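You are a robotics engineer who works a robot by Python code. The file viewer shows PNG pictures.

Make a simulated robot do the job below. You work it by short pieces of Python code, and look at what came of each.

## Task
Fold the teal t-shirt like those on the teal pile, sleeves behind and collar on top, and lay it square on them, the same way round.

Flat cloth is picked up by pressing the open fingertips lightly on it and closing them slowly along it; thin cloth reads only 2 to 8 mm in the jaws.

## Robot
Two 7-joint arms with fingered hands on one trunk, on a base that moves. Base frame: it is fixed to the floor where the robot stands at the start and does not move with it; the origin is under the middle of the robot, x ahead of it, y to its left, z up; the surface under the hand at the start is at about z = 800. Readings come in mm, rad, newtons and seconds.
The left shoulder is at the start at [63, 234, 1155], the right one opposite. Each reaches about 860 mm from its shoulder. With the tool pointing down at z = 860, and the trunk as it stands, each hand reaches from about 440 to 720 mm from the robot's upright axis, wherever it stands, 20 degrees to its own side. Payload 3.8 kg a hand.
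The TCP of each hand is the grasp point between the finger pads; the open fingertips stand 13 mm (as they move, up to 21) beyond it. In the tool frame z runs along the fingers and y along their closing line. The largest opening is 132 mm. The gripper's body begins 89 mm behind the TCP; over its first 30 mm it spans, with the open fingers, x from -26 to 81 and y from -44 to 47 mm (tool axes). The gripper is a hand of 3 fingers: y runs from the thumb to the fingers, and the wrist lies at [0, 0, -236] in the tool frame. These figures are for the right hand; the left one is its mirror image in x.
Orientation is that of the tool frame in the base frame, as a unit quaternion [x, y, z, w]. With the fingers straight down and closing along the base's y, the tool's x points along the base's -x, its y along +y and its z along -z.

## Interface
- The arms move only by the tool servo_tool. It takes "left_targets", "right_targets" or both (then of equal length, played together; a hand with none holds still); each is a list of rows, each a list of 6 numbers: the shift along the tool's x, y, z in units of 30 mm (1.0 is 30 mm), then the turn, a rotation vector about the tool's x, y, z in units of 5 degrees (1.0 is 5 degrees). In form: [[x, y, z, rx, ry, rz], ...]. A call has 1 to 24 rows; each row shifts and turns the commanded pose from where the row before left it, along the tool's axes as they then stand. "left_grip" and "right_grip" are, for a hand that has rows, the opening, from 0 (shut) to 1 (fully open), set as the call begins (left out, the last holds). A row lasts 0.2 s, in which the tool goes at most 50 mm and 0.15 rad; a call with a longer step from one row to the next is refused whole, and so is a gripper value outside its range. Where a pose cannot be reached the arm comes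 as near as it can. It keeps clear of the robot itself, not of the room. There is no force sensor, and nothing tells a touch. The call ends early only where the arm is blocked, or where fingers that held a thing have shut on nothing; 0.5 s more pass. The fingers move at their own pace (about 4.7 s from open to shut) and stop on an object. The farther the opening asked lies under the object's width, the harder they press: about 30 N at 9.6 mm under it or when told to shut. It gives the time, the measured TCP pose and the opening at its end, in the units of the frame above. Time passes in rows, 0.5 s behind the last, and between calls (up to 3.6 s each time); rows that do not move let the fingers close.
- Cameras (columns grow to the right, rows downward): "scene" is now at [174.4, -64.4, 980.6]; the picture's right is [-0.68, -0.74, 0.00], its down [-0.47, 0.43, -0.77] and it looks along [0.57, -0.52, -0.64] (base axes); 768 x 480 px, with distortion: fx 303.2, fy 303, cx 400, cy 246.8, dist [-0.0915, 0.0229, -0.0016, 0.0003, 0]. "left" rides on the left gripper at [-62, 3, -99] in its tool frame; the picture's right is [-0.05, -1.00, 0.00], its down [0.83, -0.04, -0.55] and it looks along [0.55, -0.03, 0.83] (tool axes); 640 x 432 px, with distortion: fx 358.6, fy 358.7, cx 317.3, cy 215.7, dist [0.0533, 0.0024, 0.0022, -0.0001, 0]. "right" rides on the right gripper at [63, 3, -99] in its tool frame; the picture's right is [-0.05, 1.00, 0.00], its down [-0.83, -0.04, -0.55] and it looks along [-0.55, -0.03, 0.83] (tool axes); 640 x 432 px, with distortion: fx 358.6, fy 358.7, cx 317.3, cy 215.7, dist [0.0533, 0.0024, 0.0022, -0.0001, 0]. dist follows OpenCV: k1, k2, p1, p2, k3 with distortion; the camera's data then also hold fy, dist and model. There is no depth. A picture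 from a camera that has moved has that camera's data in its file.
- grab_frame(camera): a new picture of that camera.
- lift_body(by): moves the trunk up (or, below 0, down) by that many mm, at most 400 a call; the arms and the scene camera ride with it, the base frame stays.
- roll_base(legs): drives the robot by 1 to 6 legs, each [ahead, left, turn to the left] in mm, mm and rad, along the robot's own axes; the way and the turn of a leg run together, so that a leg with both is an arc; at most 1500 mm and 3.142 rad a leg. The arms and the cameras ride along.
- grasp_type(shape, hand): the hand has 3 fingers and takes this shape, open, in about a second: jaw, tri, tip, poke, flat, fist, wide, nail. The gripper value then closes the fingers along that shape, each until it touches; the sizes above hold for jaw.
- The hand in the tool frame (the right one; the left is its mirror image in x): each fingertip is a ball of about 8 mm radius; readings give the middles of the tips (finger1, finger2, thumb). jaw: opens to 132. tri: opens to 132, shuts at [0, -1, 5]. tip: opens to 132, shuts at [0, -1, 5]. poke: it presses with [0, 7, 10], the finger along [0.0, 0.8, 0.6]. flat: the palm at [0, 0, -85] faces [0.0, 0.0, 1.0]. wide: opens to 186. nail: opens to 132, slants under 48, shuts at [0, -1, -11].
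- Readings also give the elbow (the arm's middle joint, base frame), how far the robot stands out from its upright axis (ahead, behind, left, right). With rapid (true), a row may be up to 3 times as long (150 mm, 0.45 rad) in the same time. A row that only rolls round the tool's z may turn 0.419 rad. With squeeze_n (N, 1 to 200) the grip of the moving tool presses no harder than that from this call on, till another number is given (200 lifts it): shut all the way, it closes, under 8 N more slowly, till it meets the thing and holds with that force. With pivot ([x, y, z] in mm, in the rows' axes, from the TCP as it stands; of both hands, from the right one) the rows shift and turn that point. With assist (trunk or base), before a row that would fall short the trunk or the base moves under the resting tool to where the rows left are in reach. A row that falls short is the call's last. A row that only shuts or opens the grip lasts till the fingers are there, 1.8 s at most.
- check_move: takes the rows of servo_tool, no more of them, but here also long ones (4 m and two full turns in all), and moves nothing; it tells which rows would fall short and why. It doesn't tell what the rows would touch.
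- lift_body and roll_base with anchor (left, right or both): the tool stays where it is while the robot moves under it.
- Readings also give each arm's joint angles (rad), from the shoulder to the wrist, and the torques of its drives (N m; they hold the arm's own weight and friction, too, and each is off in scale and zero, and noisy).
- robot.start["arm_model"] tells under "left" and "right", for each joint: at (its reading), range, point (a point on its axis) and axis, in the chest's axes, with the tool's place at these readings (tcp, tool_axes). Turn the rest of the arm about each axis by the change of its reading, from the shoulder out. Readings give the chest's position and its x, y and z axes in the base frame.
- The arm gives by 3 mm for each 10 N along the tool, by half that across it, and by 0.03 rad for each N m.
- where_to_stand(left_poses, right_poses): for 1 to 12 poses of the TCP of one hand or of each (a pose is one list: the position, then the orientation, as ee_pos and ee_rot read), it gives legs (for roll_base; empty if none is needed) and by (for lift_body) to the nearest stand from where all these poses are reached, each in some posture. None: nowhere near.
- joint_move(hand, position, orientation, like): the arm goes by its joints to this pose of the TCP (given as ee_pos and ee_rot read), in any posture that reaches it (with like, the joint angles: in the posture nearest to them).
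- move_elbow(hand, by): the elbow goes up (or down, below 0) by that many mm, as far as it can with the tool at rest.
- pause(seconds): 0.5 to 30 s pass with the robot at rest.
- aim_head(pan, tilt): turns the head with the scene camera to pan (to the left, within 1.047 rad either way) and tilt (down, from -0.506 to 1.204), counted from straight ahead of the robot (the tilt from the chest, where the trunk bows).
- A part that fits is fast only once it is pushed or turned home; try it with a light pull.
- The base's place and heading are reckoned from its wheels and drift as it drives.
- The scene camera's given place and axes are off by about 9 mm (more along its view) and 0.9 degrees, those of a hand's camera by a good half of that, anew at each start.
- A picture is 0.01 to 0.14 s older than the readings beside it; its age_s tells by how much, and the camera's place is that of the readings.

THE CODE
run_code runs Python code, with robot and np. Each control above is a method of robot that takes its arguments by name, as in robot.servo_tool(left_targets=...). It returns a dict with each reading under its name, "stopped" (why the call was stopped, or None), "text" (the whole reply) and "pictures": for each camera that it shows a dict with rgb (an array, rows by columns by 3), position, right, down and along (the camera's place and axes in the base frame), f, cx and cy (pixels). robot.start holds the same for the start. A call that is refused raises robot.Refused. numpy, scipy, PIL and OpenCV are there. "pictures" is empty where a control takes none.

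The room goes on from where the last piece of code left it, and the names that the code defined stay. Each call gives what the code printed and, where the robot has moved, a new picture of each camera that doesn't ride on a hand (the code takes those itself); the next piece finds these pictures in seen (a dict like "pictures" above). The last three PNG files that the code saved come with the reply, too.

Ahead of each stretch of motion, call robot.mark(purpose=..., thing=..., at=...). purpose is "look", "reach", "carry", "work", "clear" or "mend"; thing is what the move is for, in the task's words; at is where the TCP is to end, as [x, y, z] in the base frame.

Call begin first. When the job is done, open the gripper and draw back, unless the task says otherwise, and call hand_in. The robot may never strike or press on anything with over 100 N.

Request:
begin()

```text
The code runs in /workdir/runs/start0.
t: 0.0
left_ee_pos: [367.2, -66.1, 1036.8]
left_ee_rot: [-0.004, 1.0, -0.001, 0.0]
left_opening: 131.9
left_shape: jaw
left_fingertips: [[-12.4, 73.2, 5.0], [12.0, 74.4, 6.0], [-0.4, -75.6, 4.5]]
left_joint angles: [2.077, 0.531, -1.168, 1.751, -1.318, 1.681, 0.14]
left_joint torques: [14.44, 4.46, 7.42, -2.51, 0.23, 0.14, 0.07]
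left_elbow: [377.0, 230.0, 1231.9]
right_ee_pos: [362.1, -500.8, 1130.3]
right_ee_rot: [0.0, 1.0, 0.001, 0.003]
right_opening: 131.9
right_shape: jaw
right_fingertips: [[12.8, 74.1, 4.7], [-12.4, 74.3, 5.4], [0.7, -75.1, 4.1]]
right_joint angles: [0.206, 1.864, 0.588, 1.607, -1.246, 1.997, 1.841]
right_joint torques: [6.7, 14.35, 5.77, -1.59, 0.07, -0.04, -0.04]
right_elbow: [96.1, -545.0, 1233.1]
trunk travel left (down, up): [-435.0, 46.0]
robot x, y, heading: [-1.7, -2.7, -0.001]
stands out: [450.0, 280.0, 310.0, 610.0]
chest position: [17.8, -0.1, 1139.1]
chest axes: [[0.95, 0.0, -0.3122], [0.0, 1.0, 0.0], [0.3122, 0.0, 0.95]]
head pan, tilt: [-0.742, 0.688]
at 0 s; pictures: scene
```

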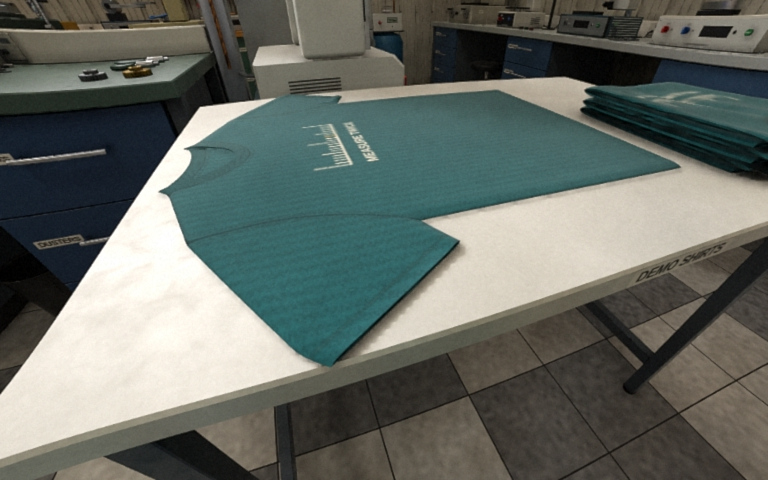

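```python
import numpy as np, cv2, json
from PIL import Image
print(robot.start.keys())
for k,v in robot.start.items():
    if k not in ('pictures','text'): print(k, v)
print({k:(v if k!='rgb' else v.shape) for k,v in robot.start['pictures']['scene'].items()})
def save(p,name,scale=1):
    im=Image.fromarray(p['rgb'])
    if scale!=1: im=im.resize((int(im.width*scale),int(im.height*scale)),Image.LANCZOS)
    im.save(name)
r=robot.grab_frame(camera='left'); print(r.keys()); L0=r['pictures']['left']; save(L0,'l0.png',1.5)
r=robot.grab_frame(camera='right'); R0=r['pictures']['right']; save(R0,'r0.png',1.5)
print({k:(v if k!='rgb' else v.shape) for k,v in R0.items()})
S0=robot.start['pictures']['scene']; save(S0,'s0.png',2)
```

```text
dict_keys(['stopped', 'text', 't', 'left_ee_pos', 'left_ee_rot', 'left_opening', 'left_shape', 'left_fingertips', 'left_joint angles', 'left_joint torques', 'left_elbow', 'right_ee_pos', 'right_ee_rot', 'right_opening', 'right_shape', 'right_fingertips', 'right_joint angles', 'right_joint torques', 'right_elbow', 'trunk travel left (down, up)', 'robot x, y, heading', 'stands out', 'chest position', 'chest axes', 'head pan, tilt', 'pictures', 'arm_model'])
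stopped None
t 0.0
left_ee_pos [367.2, -66.1, 1036.8]
left_ee_rot [-0.004, 1.0, -0.001, 0.0]
left_opening 131.9
left_shape jaw
left_fingertips [[-12.4, 73.2, 5.0], [12.0, 74.4, 6.0], [-0.4, -75.6, 4.5]]
left_joint angles [2.077, 0.531, -1.168, 1.751, -1.318, 1.681, 0.14]
left_joint torques [14.44, 4.46, 7.42, -2.51, 0.23, 0.14, 0.07]
left_elbow [377.0, 230.0, 1231.9]
right_ee_pos [362.1, -500.8, 1130.3]
right_ee_rot [0.0, 1.0, 0.001, 0.003]
right_opening 131.9
right_shape jaw
right_fingertips [[12.8, 74.1, 4.7], [-12.4, 74.3, 5.4], [0.7, -75.1, 4.1]]
right_joint angles [0.206, 1.864, 0.588, 1.607, -1.246, 1.997, 1.841]
right_joint torques [6.7, 14.35, 5.77, -1.59, 0.07, -0.04, -0.04]
right_elbow [96.1, -545.0, 1233.1]
trunk travel left (down, up) [-435.0, 46.0]
robot x, y, heading [-1.7, -2.7, -0.001]
stands out [450.0, 280.0, 310.0, 610.0]
chest position [17.8, -0.1, 1139.1]
chest axes [[0.95, 0.0, -0.3122], [0.0, 1.0, 0.0], [0.3122, 0.0, 0.95]]
head pan, tilt [-0.742, 0.688]
arm_model {'left': {'at': [2.07659, 0.53145, -1.16763, 1.75126, -1.31703, 1.6811, 0.13963], 'range': [[-1.15192, 2.96706], [-0.40143, 2.56563], [-2.56563, 2.56563], [0.03491, 2.51327], [-2.86234, 2.86234], [-2.00713, 2.00713], [-3.00197, 3.00197]], 'point': [[20.0, 173.9, 0.0], [37.8, 234.0, 28.9], [120.2, 241.7, 79.1], [312.2, 230.5, 200.8], [321.9, 133.7, 222.9], [289.8, -65.7, 236.1], [307.0, -65.8, 183.9]], 'axis': [[0.0, -0.9553, -0.2955], [-0.4845, -0.2585, 0.8357], [-0.8515, -0.0797, -0.5183], [0.5243, -0.1399, -0.8399], [0.1584, 0.9852, -0.0653], [0.9415, -0.1308, 0.3106], [-0.3131, 0.0016, 0.9497]], 'slides': [False, False, False, False, False, False, False], 'tcp': [363.8, -66.0, 11.7], 'tool_axes': [[-0.9497, -0.0085, -0.313], [-0.0076, 1.0, -0.0041], [0.3131, -0.0016, -0.9497]]}, 'right':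 {'at': [0.20543, 1.86454, 0.58818, 1.60762, -1.24634, 1.99596, 1.8415], 'range': [[-1.15192, 2.96706], [-0.40143, 2.56563], [-2.56563, 2.56563], [0.03491, 2.51327], [-2.86234, 2.86234], [-2.00713, 2.00713], [-3.00197, 3.00197]], 'point': [[20.0, -173.9, 0.0], [24.2, -242.8, 0.4], [24.3, -335.4, 28.4], [45.3, -545.2, 114.0], [112.9, -550.2, 187.2], [254.7, -501.2, 322.9], [272.2, -501.1, 270.8]], 'axis': [[0.0, -0.9553, 0.2955], [-0.979, -0.0603, -0.1948], [0.0013, -0.9571, 0.2896], [-0.7128, 0.2023, 0.6715], [0.7008, 0.2424, 0.6709], [-0.2529, 0.9638, -0.084], [0.3186, 0.001, -0.9479]], 'slides': [False, False, False, False, False, False, False], 'tcp': [330.0, -500.9, 98.9], 'tool_axes': [[-0.9479, 0.0009, -0.3186], [0.0005, 1.0, 0.0013], [0.3186, 0.001, -0.9479]]}}
{'position': array([174.4, -64.4, 980.6]), 'right': array([-0.6756, -0.7373,  0.    ]), 'down': array([-0.4681,  0.429 , -0.7726]), 'along': array([ 0.5696, -0.5219, -0.635 ]), 'f': 303.2, 'cx': 400.0, 'cy': 246.8, 'fy': 303.0, 'dist': array([-0.0915,  0.0229, -0.0016,  0.0003,  0.    ]), 'model': 'radial', 'age_s': 0.029, 'rgb': (480, 768, 3)}
dict_keys(['stopped', 'text', 'taken', 'pictures'])
{'position': array([ 299.3, -498. , 1229.4]), 'right': array([0.0509, 0.9987, 0.0025]), 'down': array([ 0.8269, -0.0435,  0.5606]), 'along': array([ 0.5599, -0.0265, -0.8281]), 'f': 358.6, 'cx': 317.3, 'cy': 215.7, 'fy': 358.7, 'dist': array([ 0.0533,  0.0024,  0.0022, -0.0001,  0.    ]), 'model': 'radial', 'age_s': 0.047, 'rgb': (432, 640, 3)}
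at 0 s; pictures: l0.png, r0.png, s0.png
```

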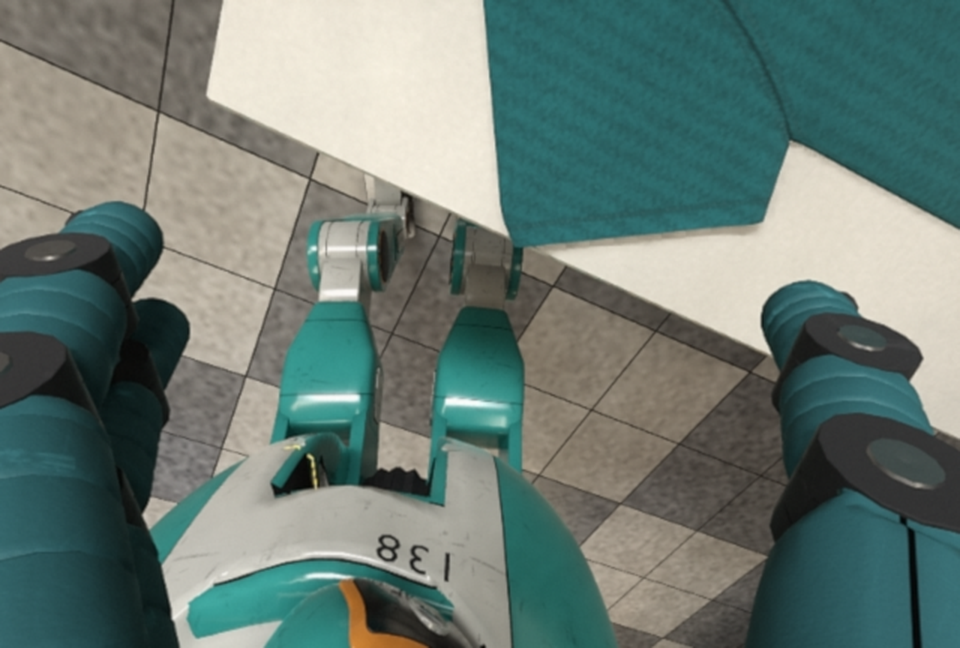

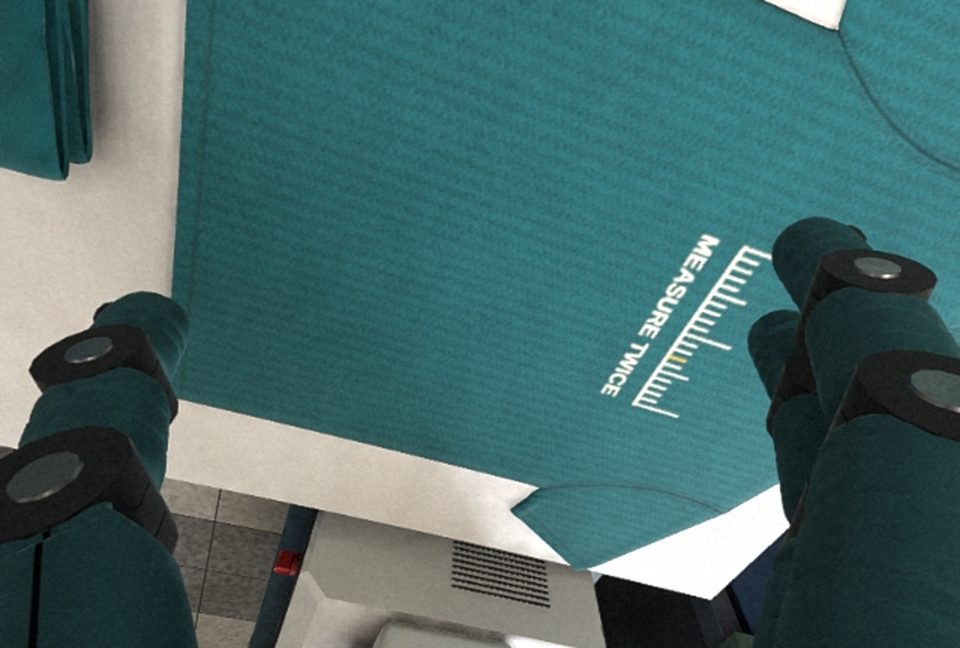

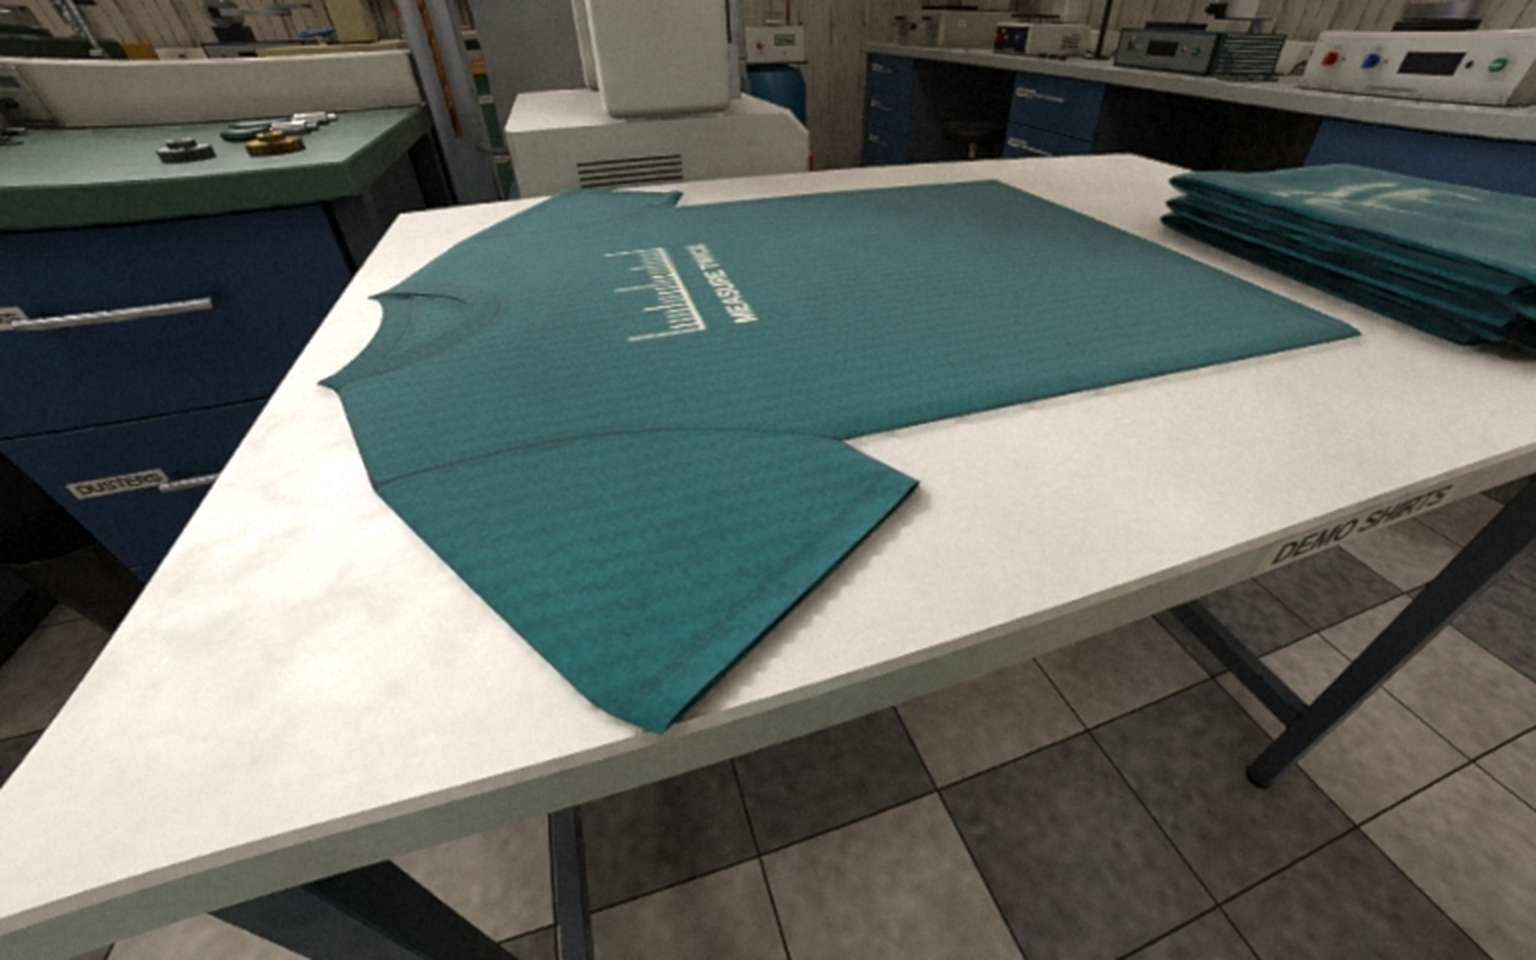

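```python
from scipy.spatial.transform import Rotation as Rot
def Kof(p): return np.array([[p['f'],0,p['cx']],[0,p.get('fy',p['f']),p['cy']],[0,0,1.]])
def Rof(p): return np.array([p['right'],p['down'],p['along']],float)
def ray(p,uv):
    uv=np.array(uv,float).reshape(-1,1,2)
    n=cv2.undistortPointsIter(uv,Kof(p),np.array(p['dist'],float),None,None,(3,100,1e-9)).reshape(-1,2)
    d=np.c_[n,np.ones(len(n))]@Rof(p)
    return d/np.linalg.norm(d,axis=1)[:,None]
def onz(p,uv,z):
    d=ray(p,uv); o=np.array(p['position'],float)
    return o+d*((z-o[2])/d[:,2])[:,None]
def proj(p,X):
    X=np.array(X,float).reshape(-1,3)
    c=(X-np.array(p['position']))@Rof(p).T
    x=c[:,0]/c[:,2]; y=c[:,1]/c[:,2]; k1,k2,p1,p2,k3=p['dist']
    r2=x*x+y*y; f=1+k1*r2+k2*r2**2+k3*r2**3
    xd=x*f+2*p1*x*y+p2*(r2+2*x*x); yd=y*f+p1*(r2+2*y*y)+2*p2*x*y
    uv=np.c_[xd*p['f']+p['cx'],yd*p.get('fy',p['f'])+p['cy']]
    uv[(c[:,2]<=1)|(r2>4.5)]=-1e4
    return uv
def ortho(p,z,xr=(100,1200),yr=(-1200,300),res=1.0,grid=100,name=None):
    # image: up = +x, left = +y
    xs=np.arange(xr[1],xr[0],-res); ys=np.arange(yr[1],yr[0],-res)
    X,Y=np.meshgrid(xs,ys,indexing='ij')
    uv=proj(p,np.c_[X.ravel(),Y.ravel(),np.full(X.size,z)]).astype(np.float32)
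    im=cv2.remap(p['rgb'],uv[:,0].reshape(X.shape),uv[:,1].reshape(X.shape),cv2.INTER_CUBIC)
    if grid:
        for x in range(int(np.ceil(xr[0]/grid))*grid,xr[1],grid):
            r=int((xr[1]-x)/res); cv2.line(im,(0,r),(im.shape[1],r),(255,255,0),1); cv2.putText(im,str(x),(2,r-2),0,0.45,(255,0,0),1)
        for y in range(int(np.ceil(yr[0]/grid))*grid,yr[1],grid):
            c=int((yr[1]-y)/res); cv2.line(im,(c,0),(c,im.shape[0]),(255,255,0),1); cv2.putText(im,str(y),(c+2,12),0,0.45,(255,0,0),1)
    if name: Image.fromarray(im).save(name)
    return im
ortho(S0,800,name='o_s.png'); ortho(R0,800,name='o_r.png'); ortho(L0,800,name='o_l.png')
```

```text
at 0 s; pictures: o_s.png, o_r.png, o_l.png
```

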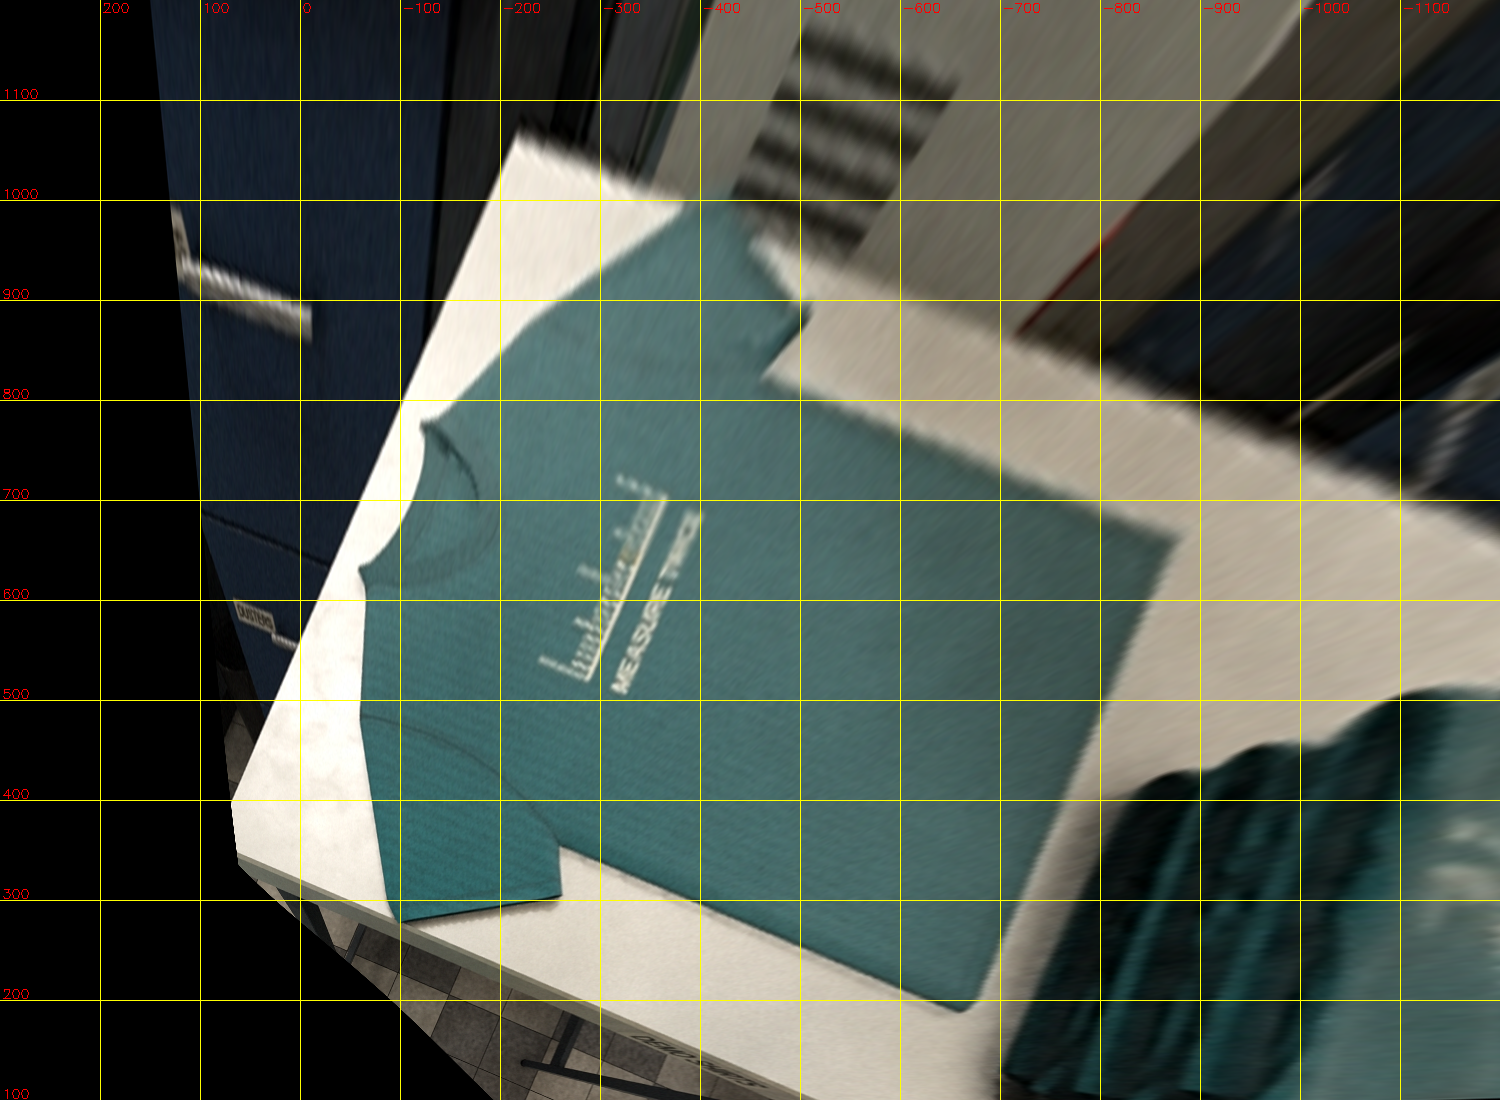

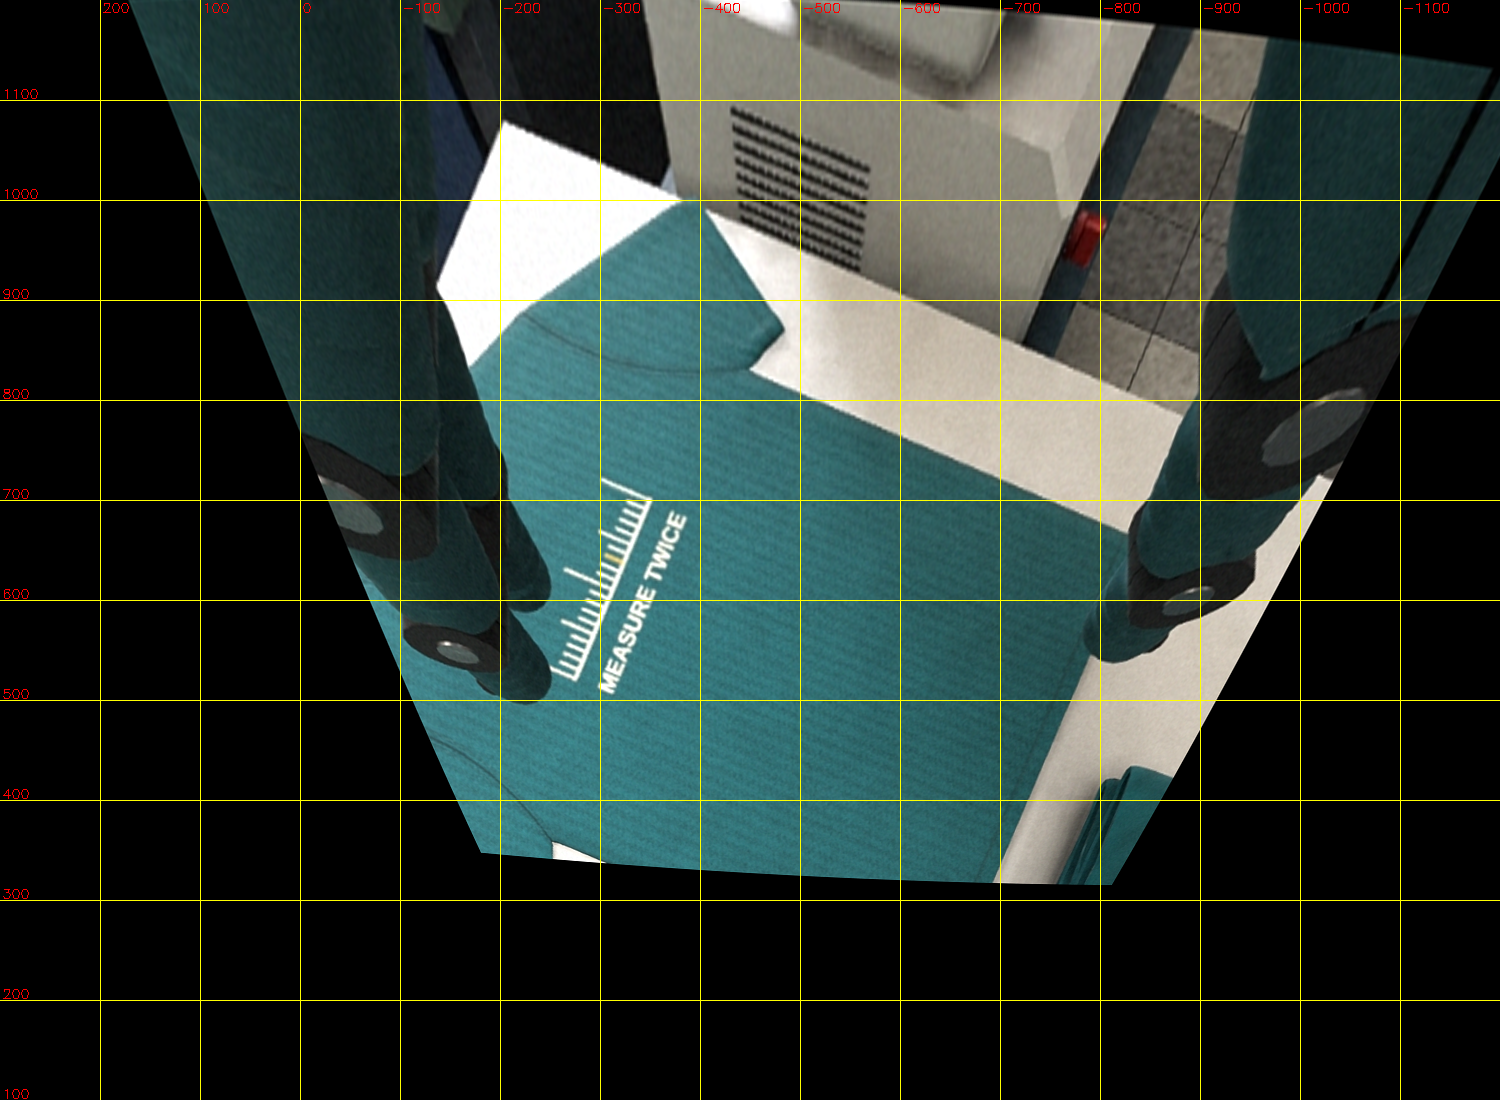

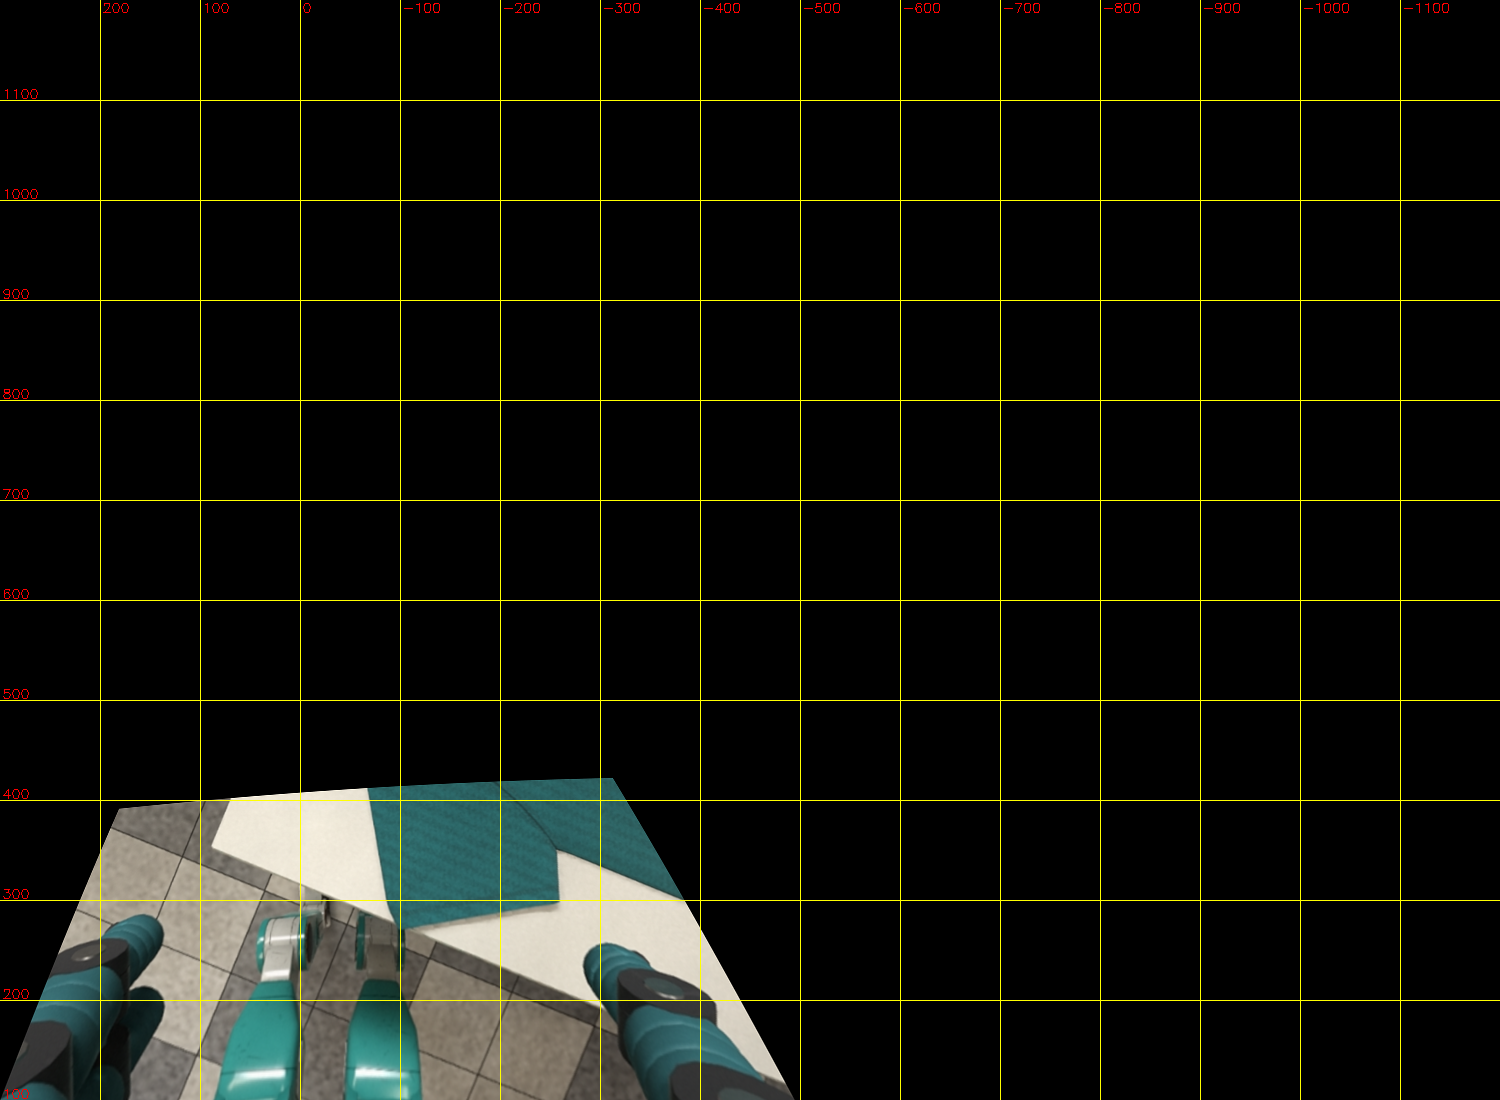

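```python
robot.mark(purpose="look",thing="teal pile",at=[362,-501,1130])
r=robot.aim_head(pan=-1.047,tilt=0.55)
print(r['text'])
S1=robot.grab_frame(camera='scene')['pictures']['scene']; save(S1,'s1.png',2)
print({k:v for k,v in S1.items() if k!='rgb'})
ortho(S1,855,xr=(-300,800),yr=(-1500,-200),name='o_s.png');
```

```text
t: 1.1
left_ee_pos: [367.1, -66.1, 1036.8]
left_ee_rot: [-0.004, 1.0, -0.001, 0.0]
left_opening: 131.9
left_shape: jaw
left_fingertips: [[-12.4, 73.2, 5.0], [12.0, 74.4, 6.0], [-0.4, -75.6, 4.5]]
left_joint angles: [2.077, 0.531, -1.168, 1.751, -1.318, 1.681, 0.14]
left_joint torques: [14.5, 4.47, 7.44, -2.56, 0.23, 0.14, 0.07]
left_elbow: [377.0, 230.0, 1231.9]
right_ee_pos: [362.1, -500.8, 1130.3]
right_ee_rot: [0.0, 1.0, 0.001, 0.003]
right_opening: 131.9
right_shape: jaw
right_fingertips: [[12.8, 74.1, 4.7], [-12.4, 74.3, 5.4], [0.7, -75.1, 4.1]]
right_joint angles: [0.206, 1.864, 0.588, 1.607, -1.246, 1.997, 1.841]
right_joint torques: [6.52, 14.01, 5.88, -1.8, 0.06, 0.0, -0.04]
right_elbow: [96.1, -545.0, 1233.1]
trunk travel left (down, up): [-435.0, 46.0]
robot x, y, heading: [-1.7, -2.7, -0.001]
stands out: [450.0, 280.0, 310.0, 610.0]
chest position: [17.8, -0.1, 1139.1]
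chest axes: [[0.95, 0.0, -0.3123], [0.0, 1.0, 0.0], [0.3123, 0.0, 0.95]]
head pan, tilt: [-0.799, 0.55]
cut short: leg 1
{'position': array([174.4, -72.2, 994.1]), 'right': array([-0.7169, -0.6972,  0.    ]), 'down': array([-0.3646,  0.375 , -0.8523]), 'along': array([ 0.5942, -0.6111, -0.523 ]), 'f': 303.2, 'cx': 400.0, 'cy': 246.8, 'fy': 303.0, 'dist': array([-0.0915,  0.0229, -0.0016,  0.0003,  0.    ]), 'model': 'radial', 'age_s': 0.051}
at 1 s; pictures: scene, s1.png, o_s.png
```

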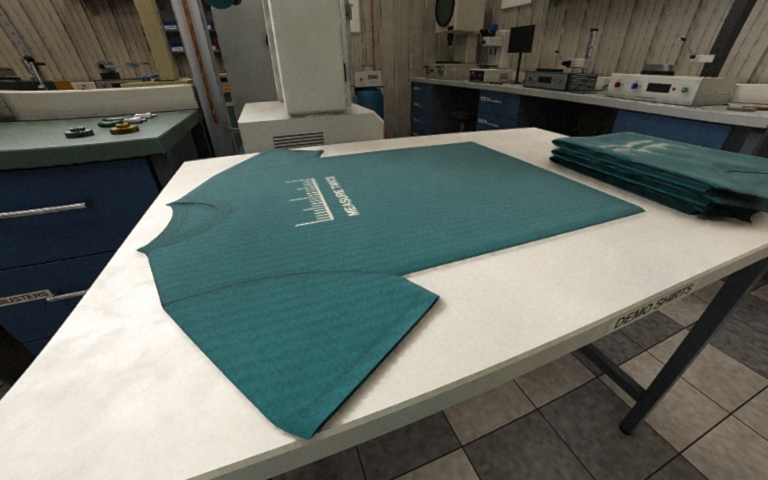

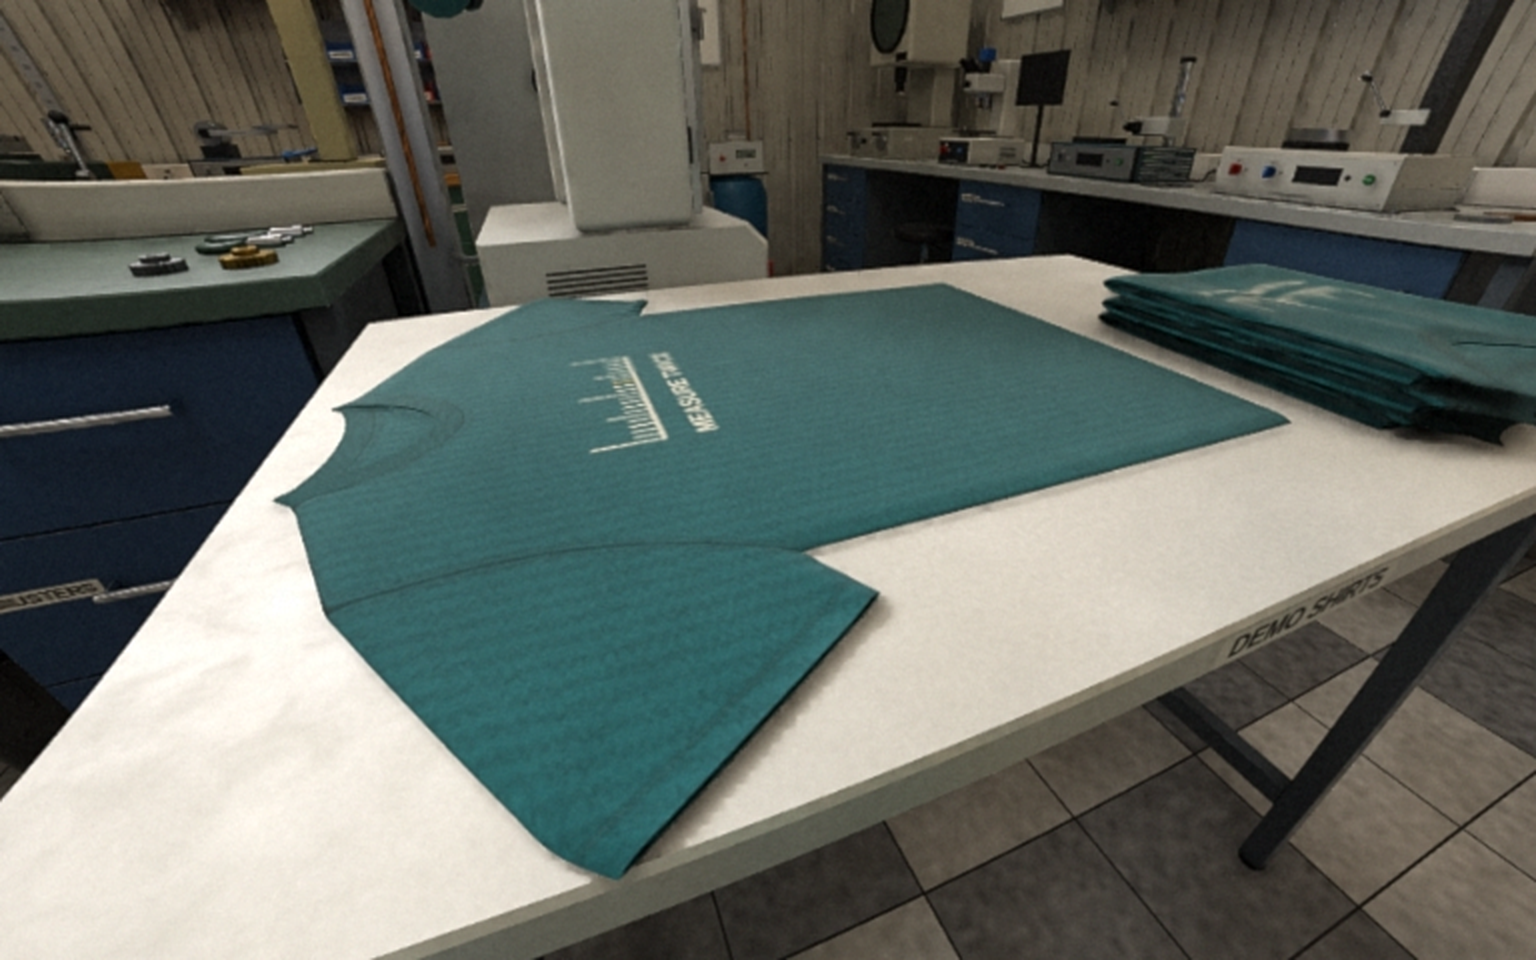

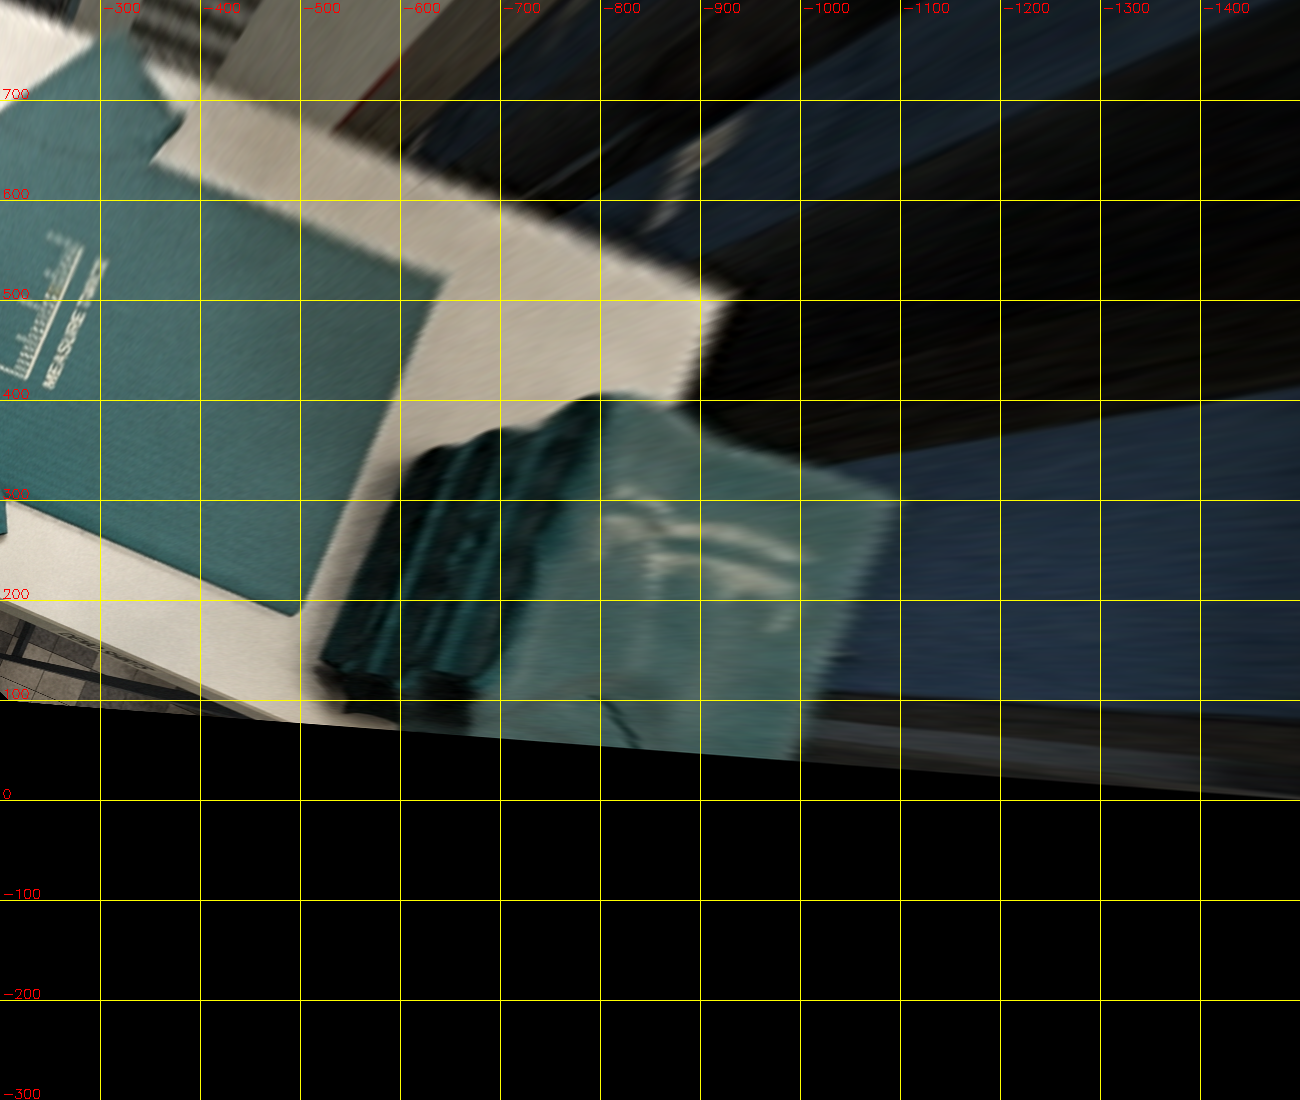

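```python
# table edges from the hand cameras
A=onz(L0,np.array([[207,95],[765,355]])/1.5,800); print('near edge',A, np.degrees(np.arctan2(*(A[0]-A[1])[[0,1]])))
B=onz(R0,np.array([[711,599],[170,477]])/1.5,800); print('far edge',B, np.degrees(np.arctan2(*(B[0]-B[1])[[0,1]])))
C=onz(R0,np.array([[537,487],[182,399]])/1.5,803); print('shirt far side',C, np.degrees(np.arctan2(*(C[0]-C[1])[[0,1]])))
TH=np.radians(-22.9)
def T2B(p): 
    p=np.array(p,float); c,s=np.cos(TH),np.sin(TH); q=p.copy(); q[...,0]=c*p[...,0]-s*p[...,1]; q[...,1]=s*p[...,0]+c*p[...,1]; return q
def B2T(p):
    p=np.array(p,float); c,s=np.cos(TH),np.sin(TH); q=p.copy(); q[...,0]=c*p[...,0]+s*p[...,1]; q[...,1]=-s*p[...,0]+c*p[...,1]; return q
def orthoT(p,z,ur=(250,1120),vr=(-1000,280),res=1.0,grid=100,name=None):
    us=np.arange(ur[1],ur[0],-res); vs=np.arange(vr[1],vr[0],-res)
    U,V=np.meshgrid(us,vs,indexing='ij')
    uv=proj(p,T2B(np.c_[U.ravel(),V.ravel(),np.full(U.size,z)])).astype(np.float32)
    im=cv2.remap(p['rgb'],uv[:,0].reshape(U.shape),uv[:,1].reshape(U.shape),cv2.INTER_CUBIC)
    if grid:
        ov=im.copy()
        for x in range(int(np.ceil(ur[0]/grid))*grid,ur[1],grid):
            r=int((ur[1]-x)/res); cv2.line(ov,(0,r),(im.shape[1],r),(255,255,0),1)
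        for y in range(int(np.ceil(vr[0]/grid))*grid,vr[1],grid):
            c=int((vr[1]-y)/res); cv2.line(ov,(c,0),(c,im.shape[0]),(255,255,0),1)
        im=cv2.addWeighted(im,0.6,ov,0.4,0)
        for x in range(int(np.ceil(ur[0]/grid))*grid,ur[1],grid): cv2.putText(im,str(x),(2,int((ur[1]-x)/res)-2),0,0.45,(255,0,0),1)
        for y in range(int(np.ceil(vr[0]/grid))*grid,vr[1],grid): cv2.putText(im,str(y),(int((vr[1]-y)/res)+2,12),0,0.45,(255,0,0),1)
    if name: Image.fromarray(im).save(name)
    return im
orthoT(S1,803,name='o_s.png'); orthoT(R0,803,name='o_r.png')
print(B2T(A),B2T(B),B2T(C))
AM=robot.start['arm_model']
def fk(hand,q):
    m=AM[hand]; R=np.eye(3); t=np.zeros(3); pts=[]
    for i in range(7):
        a=np.array(m['axis'][i]); a=a/np.linalg.norm(a); p=np.array(m['point'][i])
        pts.append(R@p+t)
        Ri=Rot.from_rotvec(a*(q[i]-m['at'][i])).as_matrix()
        t=R@(p-Ri@p)+t; R=R@Ri
    return R@np.array(m['tcp'])+t, R@np.array(m['tool_axes']).T, np.array(pts)
ch=np.array(robot.start['chest position']); CA=np.array(robot.start['chest axes']).T
for h in ('left','right'):
    p,R,pts=fk(h,AM[h]['at']); print(CA@p+ch, (CA@R).round(2), (pts@CA.T+ch).round())
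```

```text
near edge [[ 354.55979829   88.25923272  800.        ]
 [ 191.00452362 -300.17623389  800.        ]] 22.834092604556538
far edge [[1078.34225654 -202.07878231  800.        ]
 [ 784.8063287  -876.80959998  800.        ]] 23.511041113440584
shirt far side [[ 826.75604282 -450.76906037  803.        ]
 [ 665.32691152 -820.35329246  803.        ]] 23.595020498776595
[[ 292.27153031  219.27082636  800.        ]
 [ 292.75634142 -202.19353103  800.        ]] [[1071.98684295  233.45677343  800.        ]
 [1064.13975126 -502.31726824  800.        ]] [[ 937.00063798  -93.53130251  803.        ]
 [ 932.10855449 -496.80284448  803.        ]]
[ 367.06274  -66.1     1036.63664] [[-1.   -0.01  0.  ]
 [-0.01  1.   -0.  ]
 [-0.   -0.   -1.  ]] [[  37.  174. 1133.]
 [  63.  234. 1155.]
 [ 157.  242. 1177.]
 [ 377.  230. 1232.]
 [ 393.  134. 1250.]
 [ 367.  -66. 1273.]
 [ 367.  -66. 1218.]]
[ 362.17658 -501.      1130.029  ] [[-1.    0.    0.01]
 [ 0.    1.    0.  ]
 [-0.01  0.   -1.  ]] [[  37. -174. 1133.]
 [  41. -243. 1132.]
 [  50. -336. 1158.]
 [  96. -545. 1233.]
 [ 183. -550. 1282.]
 [ 361. -501. 1366.]
 [ 361. -501. 1311.]]
at 1 s; pictures: o_s.png, o_r.png
```

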